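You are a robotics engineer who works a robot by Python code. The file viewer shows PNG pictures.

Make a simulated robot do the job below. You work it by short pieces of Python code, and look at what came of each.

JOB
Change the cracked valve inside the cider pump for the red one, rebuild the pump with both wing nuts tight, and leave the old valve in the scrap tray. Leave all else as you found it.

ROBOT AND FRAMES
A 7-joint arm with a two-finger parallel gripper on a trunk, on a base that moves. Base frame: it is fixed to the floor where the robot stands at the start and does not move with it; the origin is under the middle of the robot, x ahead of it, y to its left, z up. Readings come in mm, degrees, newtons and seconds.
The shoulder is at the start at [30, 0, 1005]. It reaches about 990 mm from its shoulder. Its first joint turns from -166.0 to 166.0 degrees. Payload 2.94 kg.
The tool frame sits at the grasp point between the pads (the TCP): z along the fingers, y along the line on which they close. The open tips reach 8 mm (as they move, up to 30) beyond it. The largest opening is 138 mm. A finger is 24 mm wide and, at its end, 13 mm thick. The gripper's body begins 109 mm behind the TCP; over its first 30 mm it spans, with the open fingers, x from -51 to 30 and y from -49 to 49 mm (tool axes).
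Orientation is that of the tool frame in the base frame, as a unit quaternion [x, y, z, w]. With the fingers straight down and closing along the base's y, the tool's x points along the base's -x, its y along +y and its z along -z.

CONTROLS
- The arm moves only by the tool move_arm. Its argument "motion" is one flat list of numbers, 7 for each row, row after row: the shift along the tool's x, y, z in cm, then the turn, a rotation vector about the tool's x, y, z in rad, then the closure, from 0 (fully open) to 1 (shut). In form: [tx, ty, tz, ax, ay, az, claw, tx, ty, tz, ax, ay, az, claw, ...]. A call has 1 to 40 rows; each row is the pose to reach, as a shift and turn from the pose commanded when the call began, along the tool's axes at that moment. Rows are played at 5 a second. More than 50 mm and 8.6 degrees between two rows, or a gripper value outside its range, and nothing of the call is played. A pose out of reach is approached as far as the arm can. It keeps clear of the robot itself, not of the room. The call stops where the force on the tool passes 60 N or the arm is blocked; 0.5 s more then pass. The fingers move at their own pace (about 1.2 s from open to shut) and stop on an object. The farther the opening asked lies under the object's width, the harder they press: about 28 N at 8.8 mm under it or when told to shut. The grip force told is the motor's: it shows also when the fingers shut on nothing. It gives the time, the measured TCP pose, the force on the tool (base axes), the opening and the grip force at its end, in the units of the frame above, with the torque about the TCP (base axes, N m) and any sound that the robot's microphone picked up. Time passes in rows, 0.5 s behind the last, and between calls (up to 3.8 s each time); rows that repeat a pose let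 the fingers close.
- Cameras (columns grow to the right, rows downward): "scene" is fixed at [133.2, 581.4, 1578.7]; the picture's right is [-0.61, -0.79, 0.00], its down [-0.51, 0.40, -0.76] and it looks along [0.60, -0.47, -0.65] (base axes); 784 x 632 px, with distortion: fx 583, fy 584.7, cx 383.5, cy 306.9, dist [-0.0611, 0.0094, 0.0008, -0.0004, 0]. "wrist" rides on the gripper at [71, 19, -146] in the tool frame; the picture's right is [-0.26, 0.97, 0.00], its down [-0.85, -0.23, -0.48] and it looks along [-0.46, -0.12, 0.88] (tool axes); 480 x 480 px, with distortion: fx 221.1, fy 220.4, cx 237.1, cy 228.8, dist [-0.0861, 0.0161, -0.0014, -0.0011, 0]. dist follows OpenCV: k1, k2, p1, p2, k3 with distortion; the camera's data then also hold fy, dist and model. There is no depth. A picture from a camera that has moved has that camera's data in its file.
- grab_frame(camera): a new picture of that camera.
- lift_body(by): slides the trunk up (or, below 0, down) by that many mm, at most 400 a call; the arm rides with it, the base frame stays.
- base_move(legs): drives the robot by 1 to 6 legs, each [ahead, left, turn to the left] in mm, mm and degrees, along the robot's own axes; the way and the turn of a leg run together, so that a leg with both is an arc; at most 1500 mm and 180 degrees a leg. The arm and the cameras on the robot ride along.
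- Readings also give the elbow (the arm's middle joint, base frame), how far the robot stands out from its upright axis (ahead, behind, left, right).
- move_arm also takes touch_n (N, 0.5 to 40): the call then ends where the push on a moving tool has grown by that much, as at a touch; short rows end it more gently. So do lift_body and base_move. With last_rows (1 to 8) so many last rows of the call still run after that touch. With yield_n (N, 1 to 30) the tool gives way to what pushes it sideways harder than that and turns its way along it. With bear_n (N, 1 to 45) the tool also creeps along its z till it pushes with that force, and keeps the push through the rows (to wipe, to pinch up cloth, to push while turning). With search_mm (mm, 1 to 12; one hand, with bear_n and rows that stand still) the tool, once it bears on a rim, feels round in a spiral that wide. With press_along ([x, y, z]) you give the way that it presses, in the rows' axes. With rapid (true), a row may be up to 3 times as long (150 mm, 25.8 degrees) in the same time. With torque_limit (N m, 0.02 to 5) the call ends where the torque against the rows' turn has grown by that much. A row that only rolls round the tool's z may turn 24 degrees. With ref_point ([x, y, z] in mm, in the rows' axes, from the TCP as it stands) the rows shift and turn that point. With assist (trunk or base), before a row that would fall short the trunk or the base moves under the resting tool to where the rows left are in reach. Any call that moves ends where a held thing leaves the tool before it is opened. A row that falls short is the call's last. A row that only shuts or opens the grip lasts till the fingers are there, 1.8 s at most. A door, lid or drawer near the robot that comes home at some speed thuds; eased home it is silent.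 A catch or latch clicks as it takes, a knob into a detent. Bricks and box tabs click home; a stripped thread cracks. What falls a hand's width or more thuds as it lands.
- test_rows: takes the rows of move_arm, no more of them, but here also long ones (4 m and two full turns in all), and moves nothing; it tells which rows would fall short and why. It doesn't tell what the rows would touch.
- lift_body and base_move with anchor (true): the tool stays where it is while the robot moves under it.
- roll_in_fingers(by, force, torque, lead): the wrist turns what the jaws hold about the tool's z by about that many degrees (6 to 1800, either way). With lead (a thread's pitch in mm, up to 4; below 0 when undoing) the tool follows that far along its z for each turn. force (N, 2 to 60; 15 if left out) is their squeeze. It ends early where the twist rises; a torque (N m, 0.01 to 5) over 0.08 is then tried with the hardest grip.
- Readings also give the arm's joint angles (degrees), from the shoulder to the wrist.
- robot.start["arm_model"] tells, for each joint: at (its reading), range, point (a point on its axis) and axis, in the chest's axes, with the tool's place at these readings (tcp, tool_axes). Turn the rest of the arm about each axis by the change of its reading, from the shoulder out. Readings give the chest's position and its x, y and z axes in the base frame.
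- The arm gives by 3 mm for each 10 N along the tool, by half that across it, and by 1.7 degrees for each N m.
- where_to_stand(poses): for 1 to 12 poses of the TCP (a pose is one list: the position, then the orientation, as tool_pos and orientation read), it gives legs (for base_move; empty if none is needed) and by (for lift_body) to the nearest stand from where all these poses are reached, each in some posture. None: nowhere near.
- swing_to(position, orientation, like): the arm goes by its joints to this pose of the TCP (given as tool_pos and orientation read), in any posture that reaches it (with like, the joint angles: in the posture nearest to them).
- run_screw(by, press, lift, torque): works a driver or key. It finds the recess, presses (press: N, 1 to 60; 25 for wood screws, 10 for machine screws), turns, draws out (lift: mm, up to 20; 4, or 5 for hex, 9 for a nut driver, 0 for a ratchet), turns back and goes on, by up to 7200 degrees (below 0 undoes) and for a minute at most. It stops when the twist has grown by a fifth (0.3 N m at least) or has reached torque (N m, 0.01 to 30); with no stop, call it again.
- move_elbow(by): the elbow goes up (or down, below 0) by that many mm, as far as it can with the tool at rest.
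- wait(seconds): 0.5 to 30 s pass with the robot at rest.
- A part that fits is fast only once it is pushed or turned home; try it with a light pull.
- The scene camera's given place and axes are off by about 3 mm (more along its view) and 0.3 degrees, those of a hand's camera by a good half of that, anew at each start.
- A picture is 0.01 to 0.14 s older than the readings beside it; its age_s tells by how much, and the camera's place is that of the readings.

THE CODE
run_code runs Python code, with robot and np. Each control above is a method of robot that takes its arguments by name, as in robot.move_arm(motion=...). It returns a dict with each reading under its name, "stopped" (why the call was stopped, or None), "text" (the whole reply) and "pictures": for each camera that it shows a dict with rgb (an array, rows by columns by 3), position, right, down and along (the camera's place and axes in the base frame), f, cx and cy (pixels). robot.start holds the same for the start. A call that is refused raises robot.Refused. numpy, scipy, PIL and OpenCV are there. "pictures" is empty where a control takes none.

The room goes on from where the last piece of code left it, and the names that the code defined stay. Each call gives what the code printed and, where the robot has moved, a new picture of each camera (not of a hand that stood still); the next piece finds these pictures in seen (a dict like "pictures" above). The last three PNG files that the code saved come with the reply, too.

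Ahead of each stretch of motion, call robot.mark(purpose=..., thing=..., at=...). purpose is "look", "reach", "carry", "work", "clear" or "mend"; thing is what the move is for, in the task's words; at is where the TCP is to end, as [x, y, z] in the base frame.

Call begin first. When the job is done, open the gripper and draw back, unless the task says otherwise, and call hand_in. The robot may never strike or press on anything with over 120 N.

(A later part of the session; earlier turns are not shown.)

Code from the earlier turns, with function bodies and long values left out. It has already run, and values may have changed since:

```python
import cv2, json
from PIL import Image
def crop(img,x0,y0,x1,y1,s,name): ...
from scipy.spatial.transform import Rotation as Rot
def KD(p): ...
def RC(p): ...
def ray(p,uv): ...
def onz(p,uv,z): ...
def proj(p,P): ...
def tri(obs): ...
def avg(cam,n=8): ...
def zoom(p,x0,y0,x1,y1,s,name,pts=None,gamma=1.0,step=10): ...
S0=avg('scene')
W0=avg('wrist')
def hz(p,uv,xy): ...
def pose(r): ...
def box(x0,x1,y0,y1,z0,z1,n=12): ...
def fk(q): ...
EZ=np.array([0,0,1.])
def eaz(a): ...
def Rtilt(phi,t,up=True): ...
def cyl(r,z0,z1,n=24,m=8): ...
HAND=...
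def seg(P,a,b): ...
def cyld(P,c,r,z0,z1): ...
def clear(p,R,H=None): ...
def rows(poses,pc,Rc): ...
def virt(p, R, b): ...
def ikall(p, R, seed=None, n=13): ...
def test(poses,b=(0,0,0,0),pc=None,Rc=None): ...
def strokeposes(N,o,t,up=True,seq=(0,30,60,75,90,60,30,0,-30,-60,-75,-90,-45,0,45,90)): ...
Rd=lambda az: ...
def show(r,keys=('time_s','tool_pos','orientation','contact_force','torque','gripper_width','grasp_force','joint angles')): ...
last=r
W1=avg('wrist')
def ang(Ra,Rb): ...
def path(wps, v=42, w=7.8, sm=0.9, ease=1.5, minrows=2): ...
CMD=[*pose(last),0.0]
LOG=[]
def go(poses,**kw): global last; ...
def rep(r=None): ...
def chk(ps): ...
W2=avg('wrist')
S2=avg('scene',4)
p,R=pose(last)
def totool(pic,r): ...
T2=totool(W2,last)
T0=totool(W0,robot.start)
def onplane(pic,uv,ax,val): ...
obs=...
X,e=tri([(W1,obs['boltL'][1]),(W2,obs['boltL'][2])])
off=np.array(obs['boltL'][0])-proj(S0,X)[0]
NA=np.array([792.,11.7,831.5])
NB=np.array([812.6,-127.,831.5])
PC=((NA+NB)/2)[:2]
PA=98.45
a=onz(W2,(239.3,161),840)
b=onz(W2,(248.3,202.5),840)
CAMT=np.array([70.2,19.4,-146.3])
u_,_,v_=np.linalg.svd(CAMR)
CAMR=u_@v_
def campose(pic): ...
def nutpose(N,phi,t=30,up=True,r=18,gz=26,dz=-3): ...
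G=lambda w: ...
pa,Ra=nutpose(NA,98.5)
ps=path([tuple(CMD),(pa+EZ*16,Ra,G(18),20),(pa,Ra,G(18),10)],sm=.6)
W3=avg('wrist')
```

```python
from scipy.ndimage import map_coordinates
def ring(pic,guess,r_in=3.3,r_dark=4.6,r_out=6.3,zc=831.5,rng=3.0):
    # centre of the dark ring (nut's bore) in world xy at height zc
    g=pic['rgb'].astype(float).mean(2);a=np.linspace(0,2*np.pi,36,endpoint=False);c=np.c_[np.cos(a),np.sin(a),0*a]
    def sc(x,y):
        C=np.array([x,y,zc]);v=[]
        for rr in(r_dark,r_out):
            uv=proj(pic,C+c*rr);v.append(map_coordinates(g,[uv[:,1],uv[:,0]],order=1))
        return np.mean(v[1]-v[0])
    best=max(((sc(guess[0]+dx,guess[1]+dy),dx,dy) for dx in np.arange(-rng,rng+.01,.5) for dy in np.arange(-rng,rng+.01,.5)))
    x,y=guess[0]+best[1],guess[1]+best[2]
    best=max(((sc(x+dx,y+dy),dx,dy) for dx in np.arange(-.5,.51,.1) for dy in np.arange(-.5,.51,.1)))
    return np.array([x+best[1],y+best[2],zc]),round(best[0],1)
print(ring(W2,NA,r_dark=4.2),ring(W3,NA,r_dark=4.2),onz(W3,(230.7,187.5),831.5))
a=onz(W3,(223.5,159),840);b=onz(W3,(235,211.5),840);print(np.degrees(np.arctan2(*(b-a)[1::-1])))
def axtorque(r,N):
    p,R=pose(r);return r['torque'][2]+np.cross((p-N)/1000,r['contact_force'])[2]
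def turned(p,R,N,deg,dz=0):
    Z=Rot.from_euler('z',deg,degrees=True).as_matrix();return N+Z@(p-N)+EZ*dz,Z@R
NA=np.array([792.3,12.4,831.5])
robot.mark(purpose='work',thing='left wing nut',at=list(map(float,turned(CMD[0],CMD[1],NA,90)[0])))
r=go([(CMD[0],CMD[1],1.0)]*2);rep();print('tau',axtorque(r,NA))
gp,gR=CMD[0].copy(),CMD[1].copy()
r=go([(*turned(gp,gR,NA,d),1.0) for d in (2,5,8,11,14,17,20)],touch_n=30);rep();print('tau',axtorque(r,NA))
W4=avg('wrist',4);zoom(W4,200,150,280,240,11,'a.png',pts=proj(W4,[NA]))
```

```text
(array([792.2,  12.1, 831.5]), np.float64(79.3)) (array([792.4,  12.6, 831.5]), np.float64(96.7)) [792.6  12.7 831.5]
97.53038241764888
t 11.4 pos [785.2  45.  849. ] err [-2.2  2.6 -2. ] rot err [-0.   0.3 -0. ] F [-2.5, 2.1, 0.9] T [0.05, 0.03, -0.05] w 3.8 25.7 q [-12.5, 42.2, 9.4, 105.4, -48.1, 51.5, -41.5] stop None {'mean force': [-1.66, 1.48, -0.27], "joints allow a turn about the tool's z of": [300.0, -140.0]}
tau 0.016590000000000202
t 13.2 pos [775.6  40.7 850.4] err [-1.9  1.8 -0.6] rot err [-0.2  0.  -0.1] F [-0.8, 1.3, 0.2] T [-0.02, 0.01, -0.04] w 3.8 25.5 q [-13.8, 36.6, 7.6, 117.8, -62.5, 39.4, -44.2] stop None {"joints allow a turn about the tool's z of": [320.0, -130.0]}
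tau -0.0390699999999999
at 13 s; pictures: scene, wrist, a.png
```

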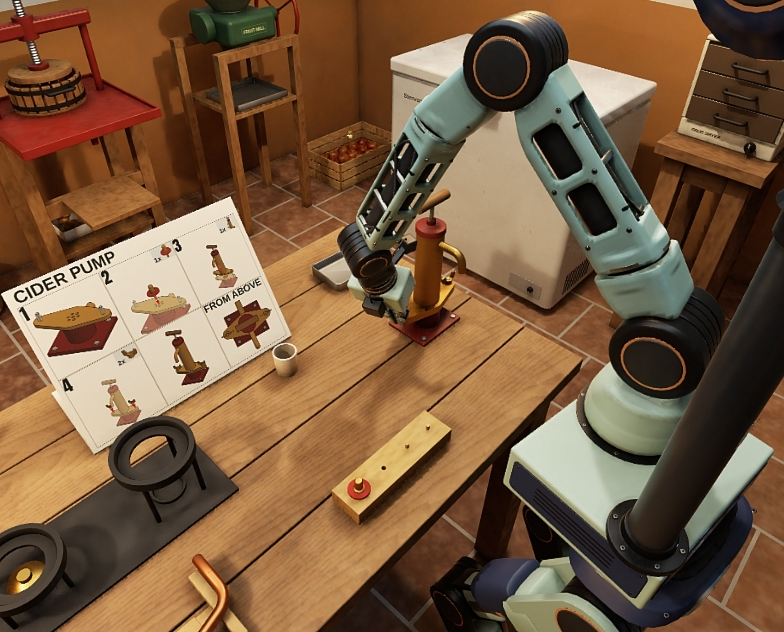

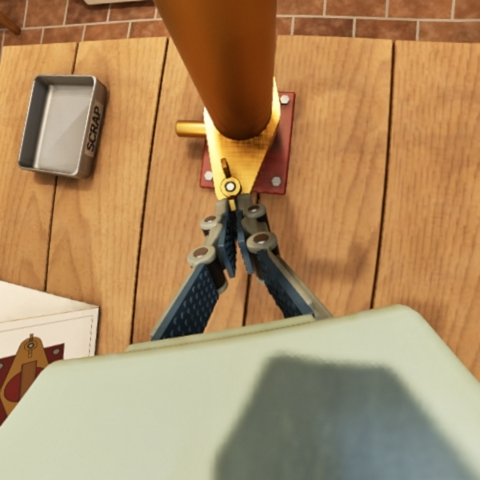

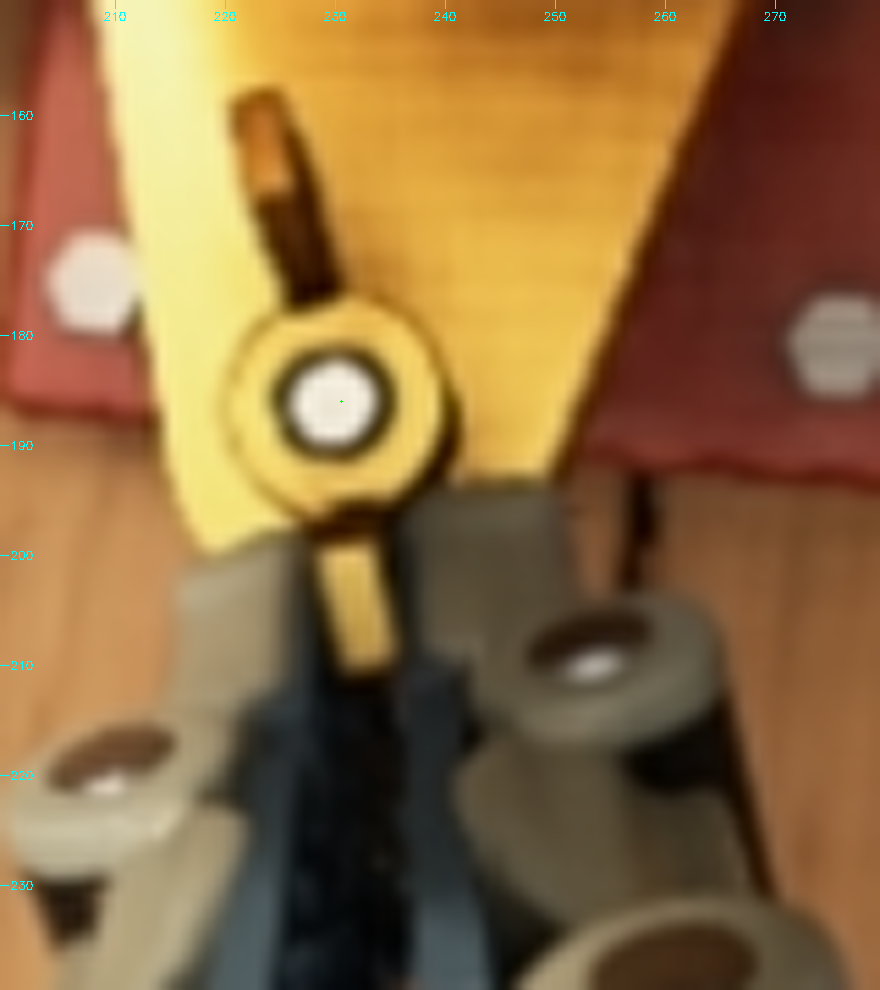

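```python
def clear(p,R,H=None):
    P=p+(HAND if H is None else H)@R.T;c=np.r_[PC,0];u=eaz(PA);s=eaz(PA+90)
    d={'barrel':cyld(P,PC,27,821,986),'cap':cyld(P,PC,30,983,998),'handle':seg(P,c+u*36+EZ*1048,c-u*36+EZ*1048)-11,
       'spout':np.minimum(seg(P,c+EZ*964,c+s*80+EZ*961),seg(P,c+s*82+EZ*961,c+s*82+EZ*915))-8}
    k=min(d,key=lambda k:d[k].min());return float(round(d[k].min(),1)),k
print('cam-implied err',campose(W4)[0]-CMD[0],ring(W4,NA,r_dark=4.2))
def ease(total,step):
    # eased angle list, at most step per row
    n=int(np.ceil(abs(total)/step))+2;v=np.ones(n);v[0]=v[-1]=.3;v[1]=v[-2]=.75
    while abs(total)*v.max()/v.sum()>step: v=np.insert(v,2,1.)
    return np.cumsum(v)/v.sum()*total
ps=[(*turned(gp,gR,NA,20+d,(20+d)/90*.5),1.0) for d in ease(70,8)]
ps+=[ps[-1]]*2
print([clear(p,R) for p,R,g in ps])
r=go(ps,touch_n=25);rep();print('tau',axtorque(r,NA))
W5=avg('wrist',4);zoom(W5,200,150,280,240,11,'a.png',pts=proj(W5,[NA]))
print('cam-implied err',campose(W5)[0]-CMD[0],ring(W5,NA,r_dark=4.2))
```

```text
cam-implied err [-0.3  0.8 -1.5] (array([792.8,  12.6, 831.5]), np.float64(97.6))
[(45.0, 'handle'), (43.7, 'handle'), (41.8, 'handle'), (39.6, 'handle'), (36.9, 'handle'), (33.7, 'handle'), (30.2, 'handle'), (26.3, 'handle'), (21.1, 'barrel'), (15.8, 'spout'), (13.3, 'spout'), (13.3, 'spout'), (13.3, 'spout')]
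t 16.0 pos [760.2   9.5 849.8] err [-2.1  2.  -1.7] rot err [-0.2 -0.  -0.2] F [-2.4, -1.9, 0.8] T [-0.04, 0.0, -0.05] w 3.8 25.6 q [28.3, 30.5, 26.0, 138.8, -163.5, 16.5, -34.1] stop None {'mean force': [-3.06, -1.8, 0.15], "joints allow a turn about the tool's z of": [300.0, -130.0]}
tau 0.0040299999999998184
cam-implied err [-1.1  1.5 -0.9] (array([792.1,  14.5, 831.5]), np.float64(96.4))
at 16 s; pictures: scene, wrist, a.png
```

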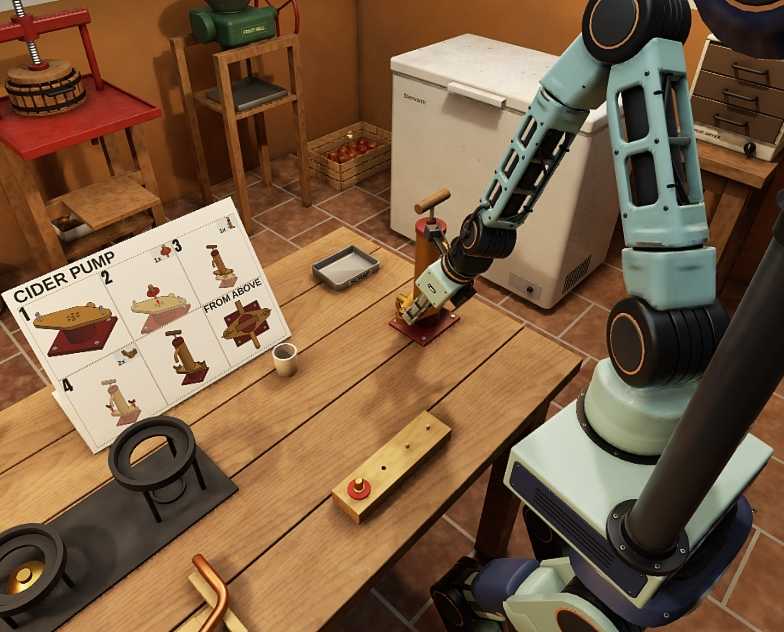

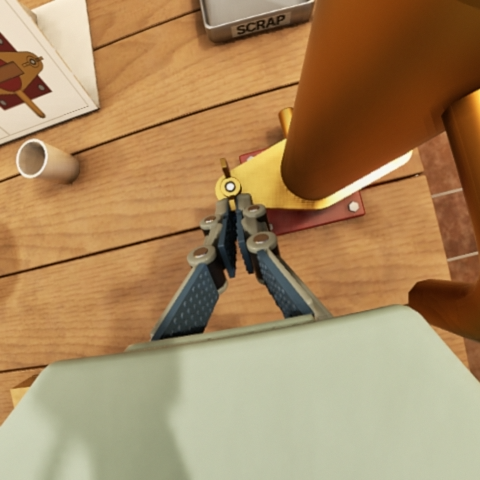

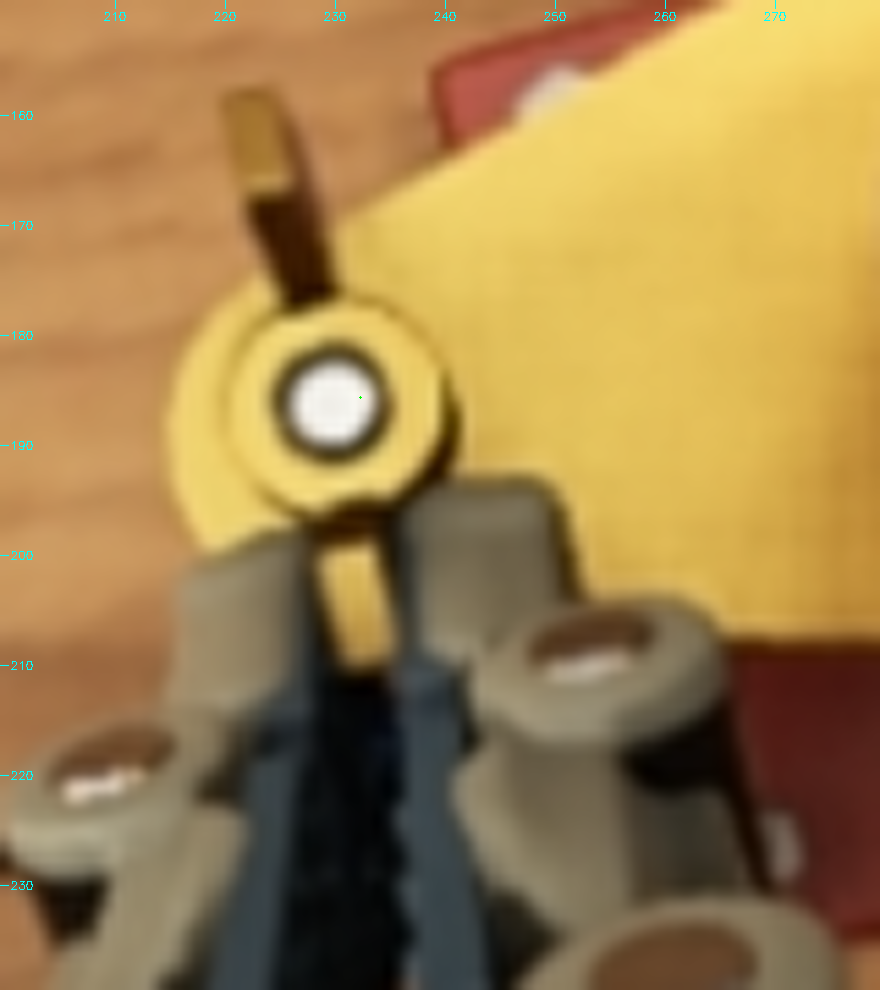

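```python
OPEN=G(16)
def swingback(N,ph0,ph1,t=30,back=18,step=15,r=18,dz=-3,axial=True,t1=None):
    # open, draw back, swing round the stud, come down on the other wing
    tot=ph1-ph0;e=ease(tot,step);n=len(e);ps=[(CMD[0],CMD[1],OPEN)]
    def P(ph,h):
        p,R=nutpose(N,ph,t,r=r,dz=dz);d=(-R[:,2] if axial else EZ*1.08);return p+d*h,R,OPEN
    ps+=[P(ph0,back*.4),P(ph0,back*.9)]
    for i,d in enumerate(e): ps.append(P(ph0+d,back*(1.15 if i<n-1 else 1.0)))
    ps+=[P(ph1,back*.7),P(ph1,back*.3),P(ph1,0)]
    return ps
NA=np.array([792.1,12.5,832.1])
ps=swingback(NA,188.5,8.5)
chk(ps);print([clear(p,R)[0] for p,R,g in ps])
robot.mark(purpose='reach',thing='left wing nut',at=list(map(float,ps[-1][0])))
r=go(ps,rapid=True);rep()
W6=avg('wrist',4);zoom(W6,200,150,280,240,11,'a.png',pts=proj(W6,[NA]))
print('cam-implied err',campose(W6)[0]-CMD[0],ring(W6,NA,r_dark=4.2,zc=NA[2]))
```

```text
20 rows; min clear (13.3, 'spout') | every row is in reach
[13.3, 13.8, 14.9, 23.4, 38.2, 44.9, 50.0, 54.0, 56.8, 58.6, 59.1, 58.4, 56.6, 52.4, 38.7, 27.8, 22.2, 20.0, 17.2, 15.2]
t 20.6 pos [821.   18.7 851.4] err [-1.8  1.6 -0.2] rot err [0.  0.2 0. ] F [0.2, -0.3, 0.3] T [0.05, 0.02, -0.02] w 15.8 0.0 q [4.0, 62.9, 12.5, 61.4, -13.0, 87.2, 0.4] stop None {"joints allow a turn about the tool's z of": [200.0, -190.0]}
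cam-implied err [-1.9  1.5 -0.5] (array([788.9,  11.6, 832.1]), np.float64(69.7))
at 21 s; pictures: scene, wrist, a.png
```

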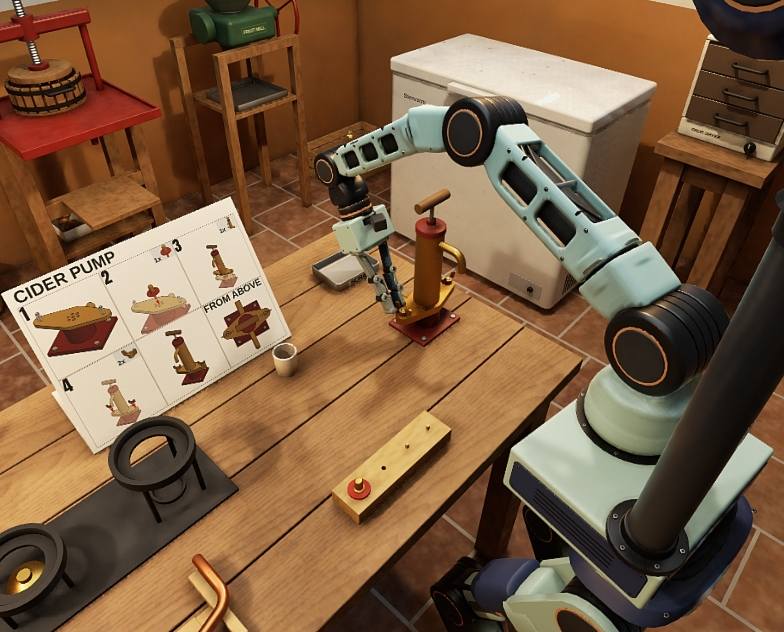

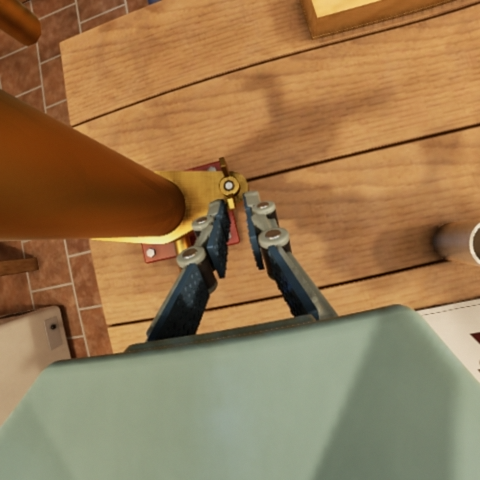

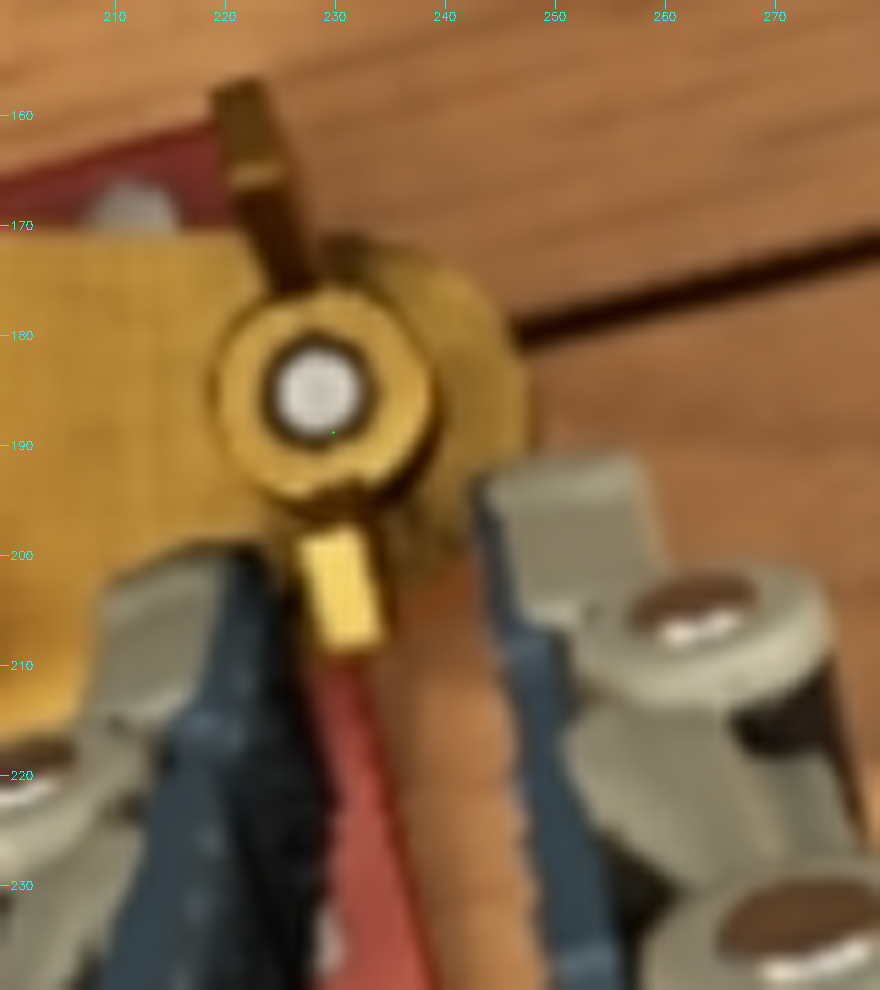

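```python
def cmdpic(pic,p=None,R=None):
    p=CMD[0] if p is None else p;R=CMD[1] if R is None else R
    q=dict(pic);q['position']=p+R@CAMT;M=CAMR@R.T;q['right'],q['down'],q['along']=M;return q
for i,(c,r_) in enumerate(LOG):print(i,c[0],r_['tool_pos'],r_['chest position'],r_['robot x, y, heading'],campose(r_['pictures']['wrist'])[0]-c[0] if 'wrist' in r_['pictures'] else None)
for W,i in((W3,1),(W4,3),(W5,4),(W6,5)):
    c=LOG[i][0];print(i,ring(cmdpic(W,c[0],c[1]),NA,r_dark=4.2,zc=NA[2]),LOG[i][1].get('mean force',LOG[i][1]['contact_force']))
```

```text
0 [793.6  54.7 894. ] [795.4, 53.5, 894.3] [283.9, 14.6, 1114.5] [284.4, 13.5, -0.2] None
1 [787.4  42.4 851. ] [787.0, 42.7, 850.1] [283.9, 14.6, 1114.5] [284.4, 13.5, -0.2] None
2 [787.4  42.4 851. ] [785.2, 45.0, 849.0] [283.8, 14.7, 1114.5] [284.4, 13.5, -0.2] None
3 [777.5  38.9 851. ] [775.6, 40.7, 850.4] [283.7, 14.6, 1114.5] [284.4, 13.5, -0.2] None
4 [762.3   7.5 851.5] [760.2, 9.5, 849.8] [283.7, 14.4, 1114.6] [284.4, 13.5, -0.2] None
5 [822.8  17.1 851.6] [821.0, 18.7, 851.4] [283.9, 14.6, 1114.3] [284.4, 13.5, -0.2] None
1 (array([792.4,  12.7, 832.1]), np.float64(97.1)) [-0.1, 0.6, 0.2]
3 (array([793.3,  11.8, 832.1]), np.float64(98.1)) [-0.8, 1.3, 0.2]
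4 (array([793.3,  13.4, 832.1]), np.float64(96.9)) [-3.06, -1.8, 0.15]
5 (array([790.8,  10.2, 832.1]), np.float64(70.0)) [0.2, -0.3, 0.3]
at 21 s; pictures: none, as the robot has not moved
```

```python
def stroke(N,ph0,ph1,rise,t=30,r=18,dz=-3,step=8.4,hold=2,N1=None):
    N1=N if N1 is None else N1
    ps=[(*nutpose(N,ph0,t,r=r,dz=dz),OPEN),(*nutpose(N,ph0,t,r=r,dz=dz),1.0)]
    if np.linalg.norm(ps[0][0]-CMD[0])<.2 and ang(ps[0][1],CMD[1])<.2: ps=ps[1:]
    tot=ph1-ph0
    for d in ease(tot,step):
        f=d/tot;ps.append((*nutpose(N+(N1-N)*f+EZ*rise*f,ph0+d,t,r=r,dz=dz),1.0))
    return ps+[ps[-1]]*hold
NA=np.array([791.7,11.3,832.1])
ps=stroke(NA,8.5,188.5,2.5,N1=NA+[0,.8,0],hold=3)
robot.mark(purpose='work',thing='left wing nut',at=list(map(float,ps[-1][0])))
r=go(ps,touch_n=25);rep();print('tau',axtorque(r,NA))
W7=avg('wrist',4);zoom(W7,200,150,280,240,11,'a.png',pts=proj(W7,[NA]))
print('cam-implied err',campose(W7)[0]-CMD[0],ring(cmdpic(W7),NA,r_dark=4.2,zc=NA[2]+1))
```

```text
t 26.9 pos [758.2   9.9 852.2] err [-2.8  2.4 -1.9] rot err [-0.1  0.5 -0.1] F [-1.1, -1.0, -3.3] T [-0.02, 0.15, -0.03] w 4.0 25.8 q [31.9, 30.7, 30.0, 138.6, -156.3, 16.1, -42.1] stop None {'mean force': [-1.15, -1.16, -3.44], "joints allow a turn about the tool's z of": [300.0, -130.0]}
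tau 0.0019600000000000034
cam-implied err [ 0.2  1.6 -1.3] (array([792.3,  13.5, 833.1]), np.float64(95.2))
at 27 s; pictures: scene, wrist, a.png
```

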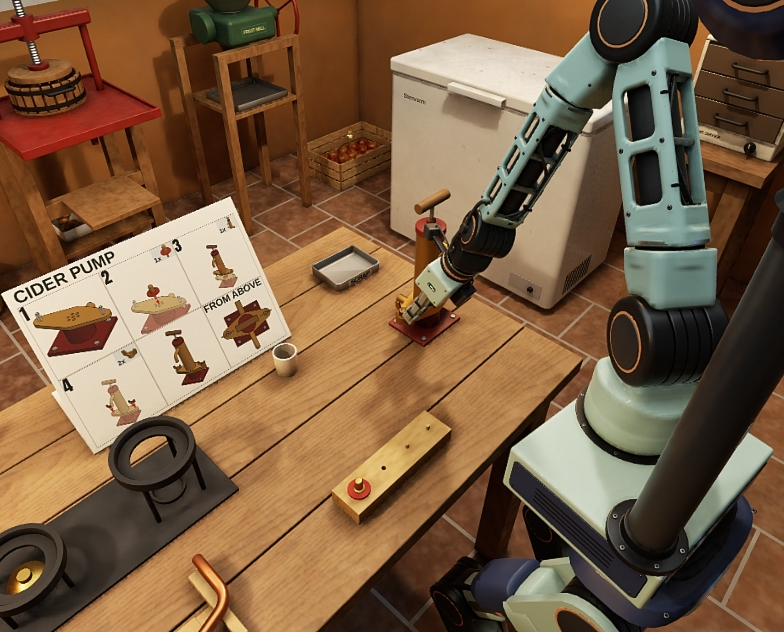

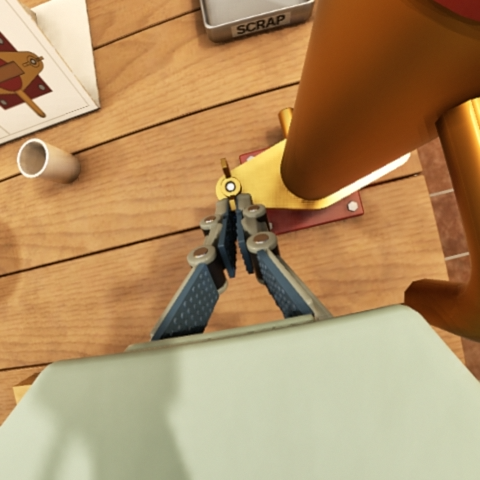

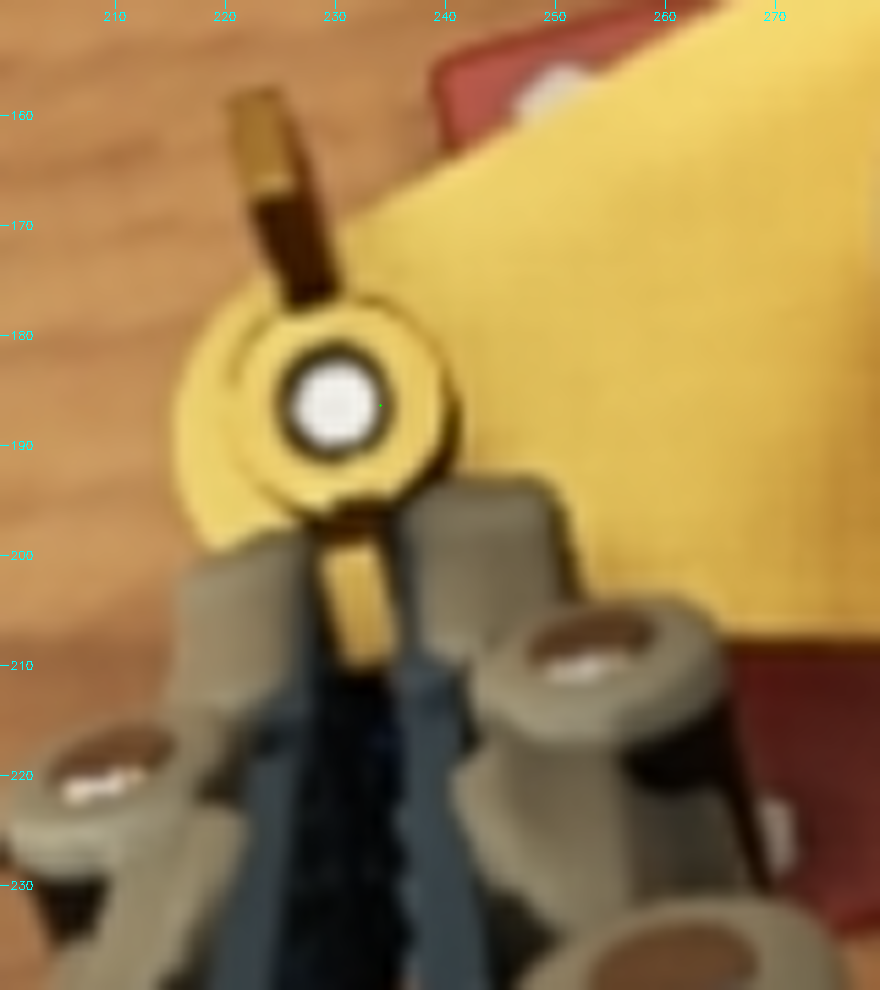

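```python
SA=[avg('scene',6)];WA=[W7]
turnsA=270;zA=833.1
def undoA():
    global turnsA,zA
    N=np.array([791.7,11.3,zA])
    ps=swingback(N,188.5,8.5)
    robot.mark(purpose='reach',thing='left wing nut',at=list(map(float,ps[-1][0])))
    r=go(ps,rapid=True)
    if r['stopped'] or np.linalg.norm(r['contact_force'])>4: rep();return False
    ps=stroke(N,8.5,188.5,2.5,N1=N+[0,.8,0],hold=3)
    robot.mark(purpose='work',thing='left wing nut',at=list(map(float,ps[-1][0])))
    r=go(ps,touch_n=25);rep()
    turnsA+=180;zA+=1.0
    SA.append(avg('scene',6));WA.append(avg('wrist',4))
    return (not r['stopped']) and r['mean force'][2]<-2
for i in range(2):
    if not undoA():break
print(turnsA,zA)
def strip(pics,box,s,name,gamma=1):
    x0,y0,x1,y1=box;ims=[cv2.resize(p['rgb'][y0:y1,x0:x1],None,fx=s,fy=s,interpolation=cv2.INTER_CUBIC) for p in pics]
    im=np.hstack(ims);Image.fromarray((255*(im/255.)**gamma).astype(np.uint8)).save(name)
strip(WA,(212,152,252,215),10,'a.png');strip(SA,(390,285,422,328),13,'b.png',.7)
```

```text
t 37.8 pos [759.2   8.  851.9] err [-1.8  0.5 -3.2] rot err [-0.1  0.6 -0.2] F [-2.5, -0.9, -6.0] T [-0.05, 0.32, -0.01] w 4.0 25.4 q [33.8, 31.3, 32.0, 138.5, -153.3, 16.2, -45.8] stop None {'mean force': [-2.02, -0.22, -5.62], "joints allow a turn about the tool's z of": [300.0, -130.0]}
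t 49.5 pos [760.1   9.7 852.9] err [-0.9  2.2 -3.2] rot err [-0.1  0.4 -0.2] F [0.6, -0.4, -4.6] T [0.0, 0.16, -0.01] w 4.0 25.6 q [34.8, 31.5, 33.0, 138.6, -152.1, 16.7, -47.3] stop None {'mean force': [0.19, 0.35, -4.0], "joints allow a turn about the tool's z of": [300.0, -130.0]}
630 835.1
at 50 s; pictures: scene, wrist, a.png, b.png
```

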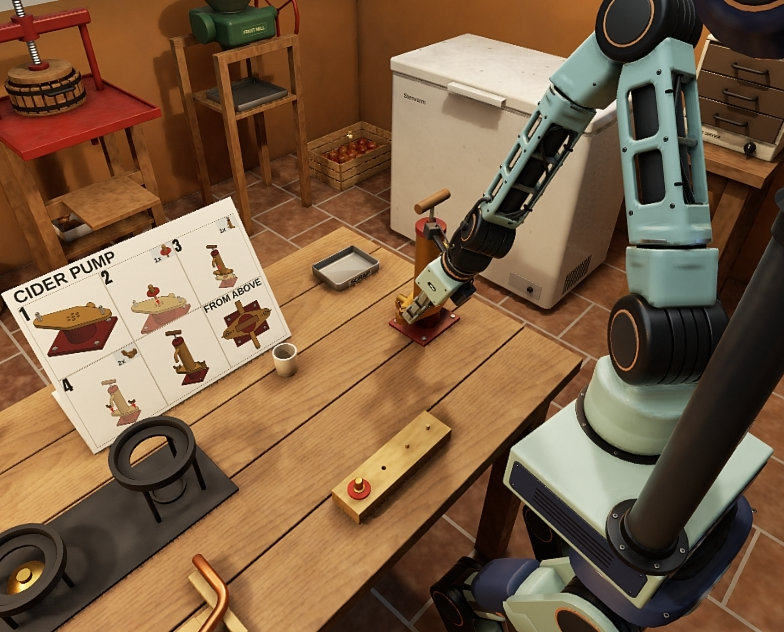

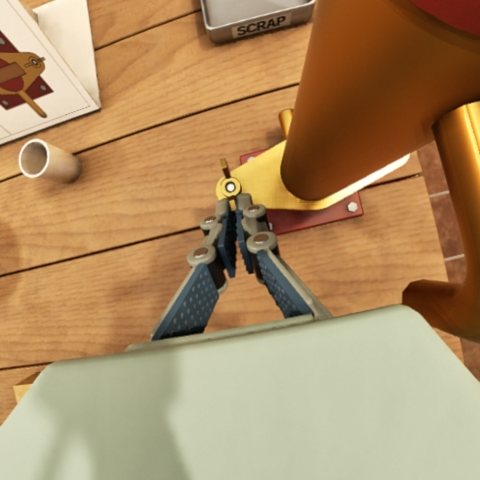

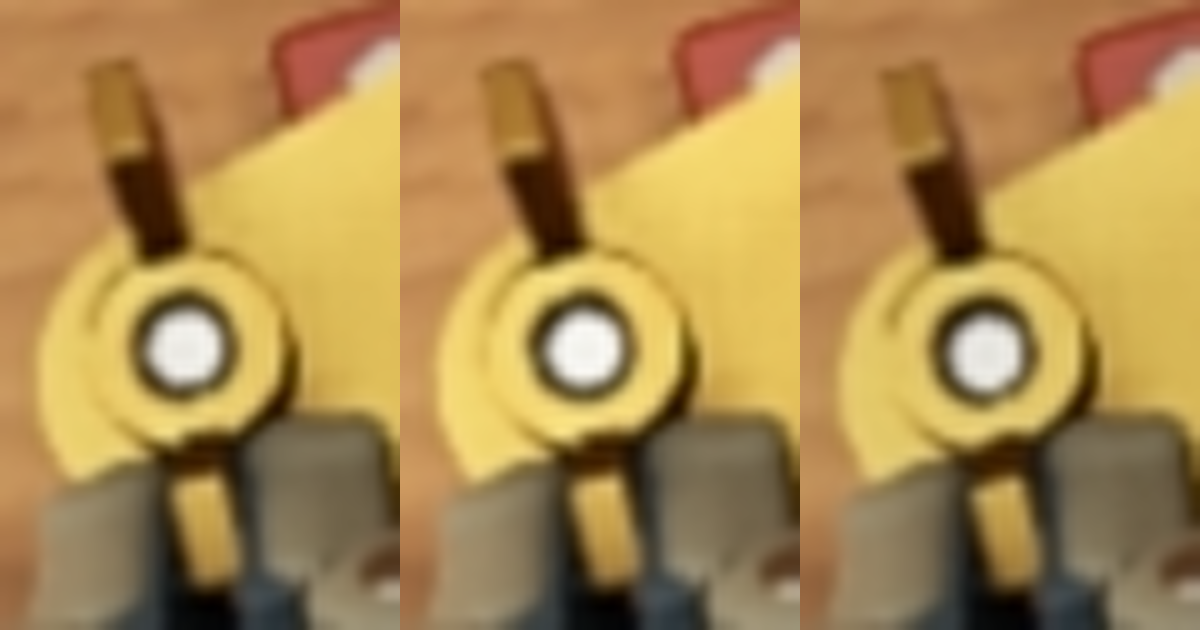

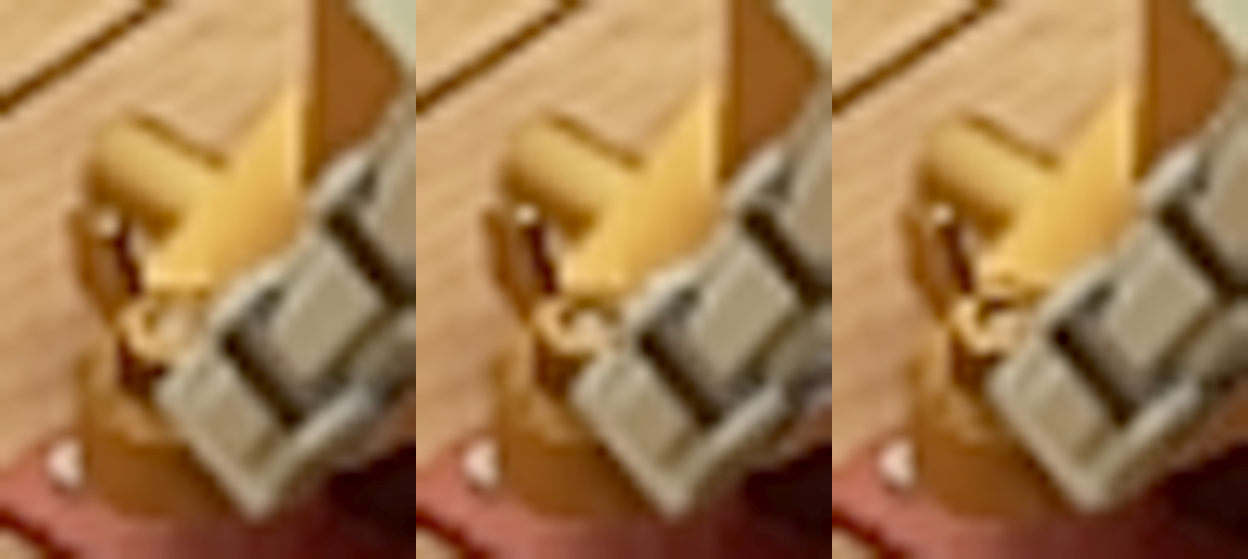

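```python
def shift(a,b,box,rng=3):
    x0,y0,x1,y1=box;A=a['rgb'].astype(float);B=b['rgb'].astype(float)
    A=cv2.GaussianBlur(A,(0,0),.7);B=cv2.GaussianBlur(B,(0,0),.7)
    yy,xx=np.mgrid[y0:y1,x0:x1];best=[]
    for dy in np.arange(-rng,rng,.05):
        for dx in np.arange(-.5,.51,.1):
            v=np.stack([map_coordinates(B[...,c],[yy+dy,xx+dx],order=1) for c in range(3)],-1)
            best.append((np.mean((v-A[y0:y1,x0:x1])**2),dx,dy))
    return np.round(min(best),2).tolist()
print('px/mm',(proj(S0,NA+EZ*10)-proj(S0,NA))/10*100)
zA-=.4
for i in range(2):
    if not undoA():break
    zA-=.2
print(turnsA,zA)
print([shift(SA[0],s,(394,298,402,309)) for s in SA[1:]])
strip(WA[-3:],(212,152,252,215),10,'a.png');strip(SA[-3:],(390,285,422,328),13,'b.png',.7)
```

```text
px/mm [[  1.3 -38.9]]
t 60.2 pos [759.6   9.9 853.4] err [-1.4  2.4 -3.3] rot err [-0.3  0.3 -0.5] F [0.9, -0.1, -3.4] T [-0.01, 0.16, 0.02] w 4.0 25.8 q [35.9, 31.8, 34.4, 138.8, -150.0, 17.3, -49.4] stop None {'mean force': [-0.34, 0.52, -2.45], "joints allow a turn about the tool's z of": [300.0, -140.0]}
t 71.0 pos [759.3   9.2 853.8] err [-1.7  1.7 -3.7] rot err [-0.3  0.3 -0.5] F [1.2, -0.2, -3.9] T [-0.03, 0.18, -0.07] w 4.0 25.8 q [35.8, 31.7, 34.5, 138.7, -149.1, 17.1, -50.1] stop None {'mean force': [0.41, -0.93, -4.09], "joints allow a turn about the tool's z of": [300.0, -140.0]}
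990 836.3
[[25.76, -0.0, -0.2], [30.8, -0.0, -0.25], [59.7, 0.1, -0.35], [77.9, 0.1, -0.4]]
at 71 s; pictures: scene, wrist, a.png, b.png
```

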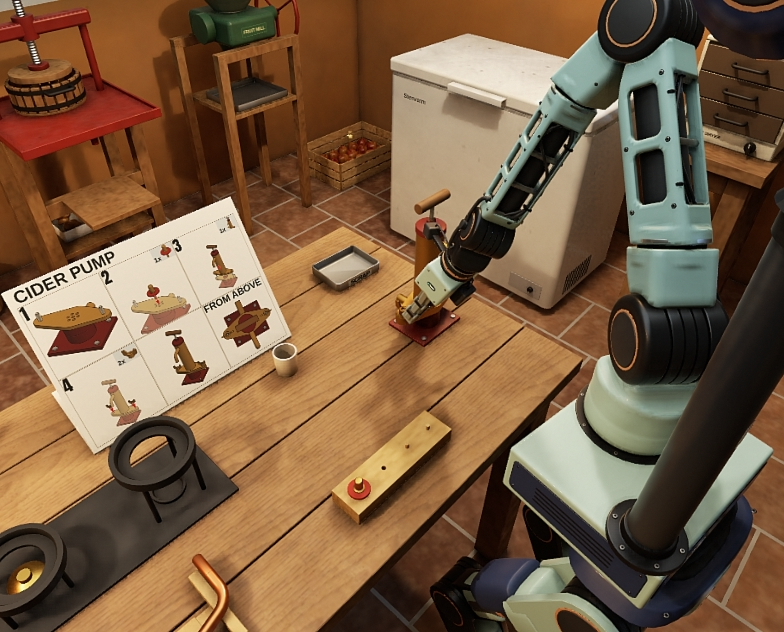

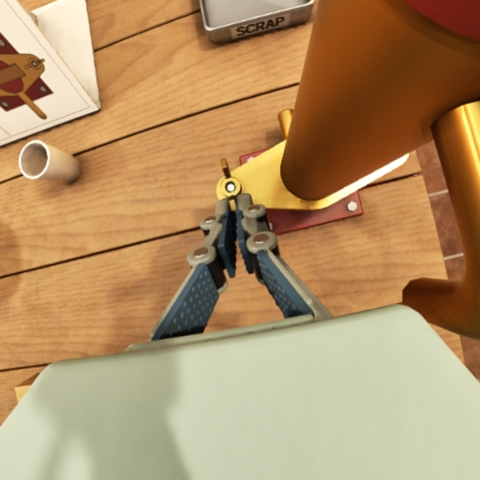

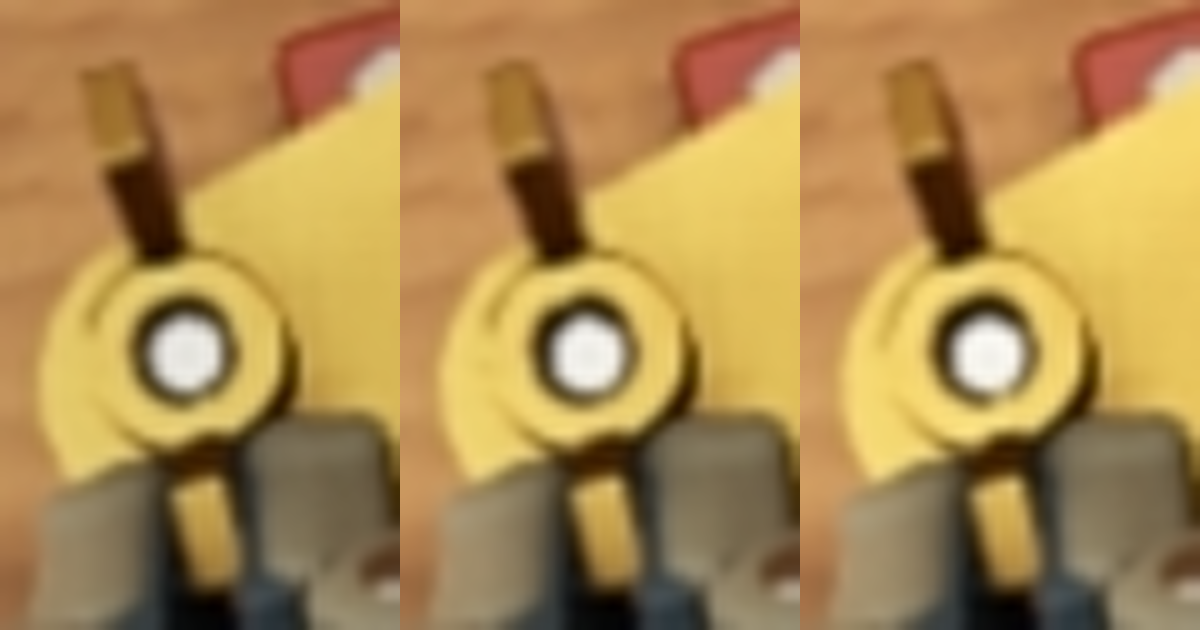

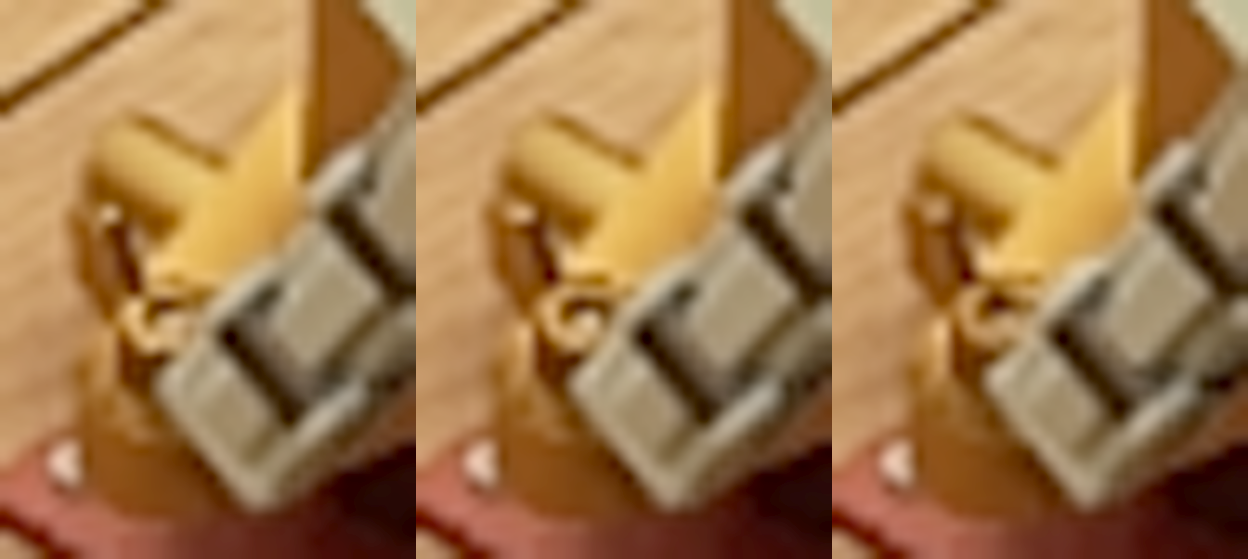

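```python
zA=835.1
def undoA():
    global turnsA,zA
    N=np.array([791.7,11.3,zA])
    ps=swingback(N,188.5,8.5)
    robot.mark(purpose='reach',thing='left wing nut',at=list(map(float,ps[-1][0])))
    r=go(ps,rapid=True)
    if r['stopped'] or np.linalg.norm(r['contact_force'])>4: rep();return False
    ps=stroke(N,8.5,188.5,2.8,N1=N+[0,.8,0],hold=3)
    robot.mark(purpose='work',thing='left wing nut',at=list(map(float,ps[-1][0])))
    r=go(ps,touch_n=25);rep()
    turnsA+=180;zA+=.625
    SA.append(avg('scene',6));WA.append(avg('wrist',4))
    return (not r['stopped']) and r['mean force'][2]<-2.2
for i in range(3):
    if not undoA():break
print(turnsA,zA)
strip(WA[-3:],(212,152,252,215),10,'a.png');strip(SA[-3:],(390,285,422,328),13,'b.png',.7)
```

```text
t 82.3 pos [760.    8.3 853.7] err [-1.   0.8 -3.7] rot err [-0.3  0.2 -0. ] F [-0.1, 1.7, -0.9] T [0.02, 0.18, 0.01] w 4.1 25.6 q [36.8, 31.9, 35.2, 138.7, -149.1, 17.2, -50.8] stop None {'mean force': [-0.08, 0.7, -2.0], "joints allow a turn about the tool's z of": [300.0, -140.0]}
1170 835.725
at 82 s; pictures: scene, wrist, a.png, b.png
```

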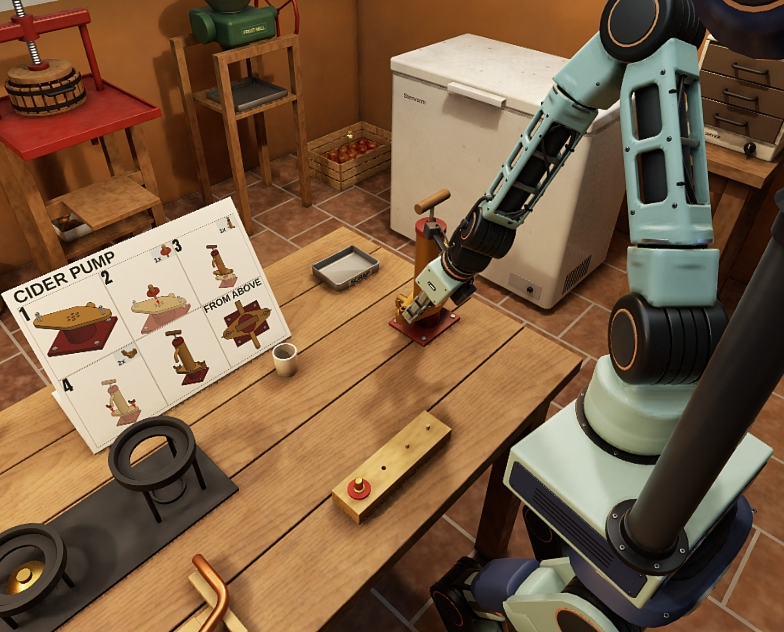

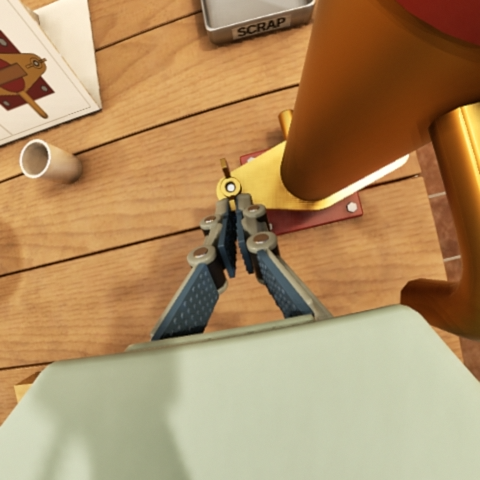

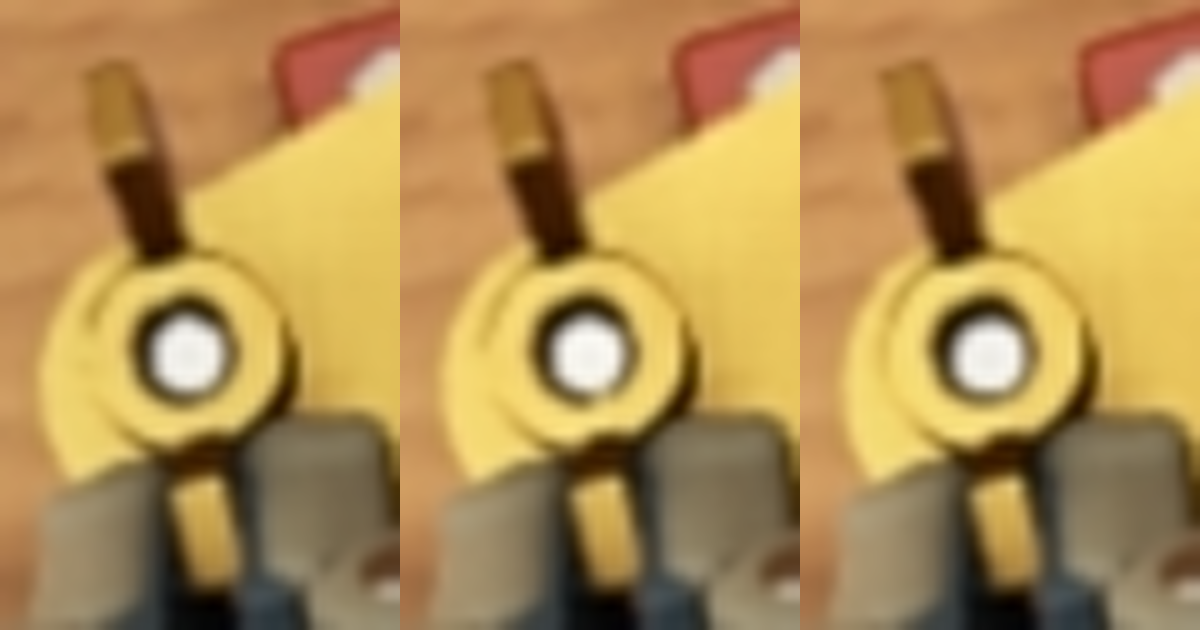

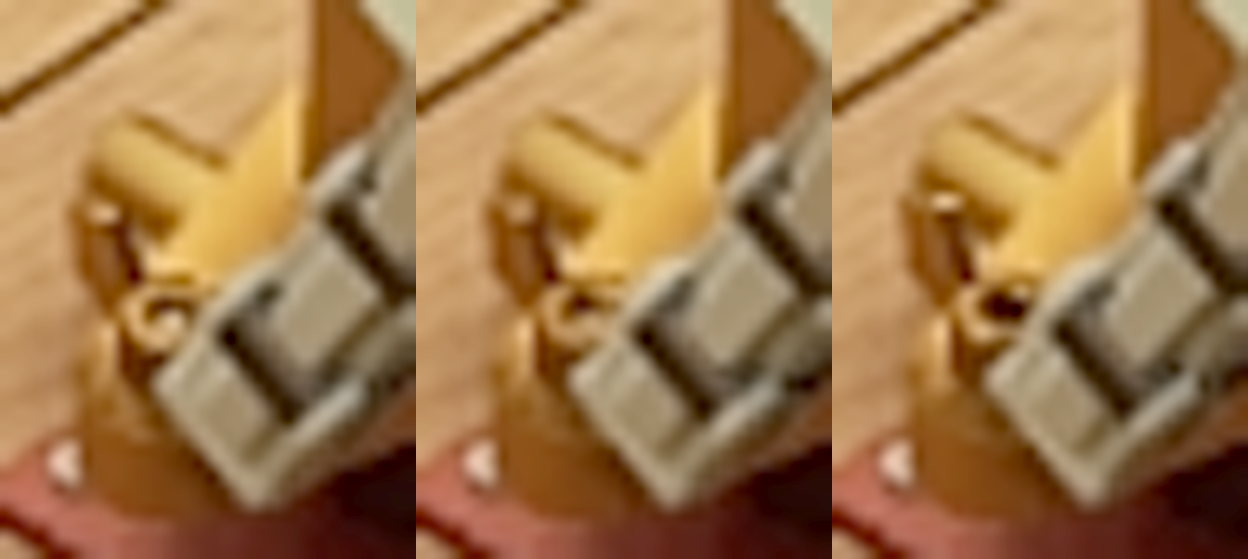

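```python
p,R=CMD[0].copy(),CMD[1].copy()
robot.mark(purpose='work',thing='left wing nut',at=list(map(float,p+EZ*3)))
r=go([(p+EZ*1.5,R,1.),(p+EZ*3,R,1.)]+[(p+EZ*3,R,1.)]*3,touch_n=10);rep()
SA.append(avg('scene',6));WA.append(avg('wrist',4))
strip(WA[-2:],(212,152,252,215),10,'a.png');strip(SA[-2:],(390,285,422,328),13,'b.png',.7)
```

```text
stopped: stopped in row 5: the force on the tool changed by as much as was asked; the commanded pose now lies on the row's line, as far along as the tool got {'time_s': 84.0, 'tool_pos': [760.1, 8.4, 853.8], 'orientation': [0.965, 0.069, 0.252, -0.015], 'contact_force': [-3.9, -0.8, -0.3], 'torque': [0.01, 0.08, -0.03], 'gripper_width': 4.1, 'grasp_force': 25.4, 'joint angles': [37.0, 32.1, 35.8, 138.4, -146.0, 17.1, -53.6]}
t 84.0 pos [760.1   8.4 853.8] err [0. 0. 0.] rot err [0. 0. 0.] F [-3.9, -0.8, -0.3] T [0.01, 0.08, -0.03] w 4.1 25.4 q [37.0, 32.1, 35.8, 138.4, -146.0, 17.1, -53.6] stop stopped in row 5: the force on the tool changed by as much as was asked; the commanded pose now lies on the row's line, as far along as the tool got {'mean force': [-1.81, -0.01, -9.93], "joints allow a turn about the tool's z of": [300.0, -140.0], 'stopped in row 5': "the force on the tool changed by as much as was asked; the commanded pose now lies on the row's line, as far along as the tool got"}
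at 84 s; pictures: scene, wrist, a.png, b.png
```

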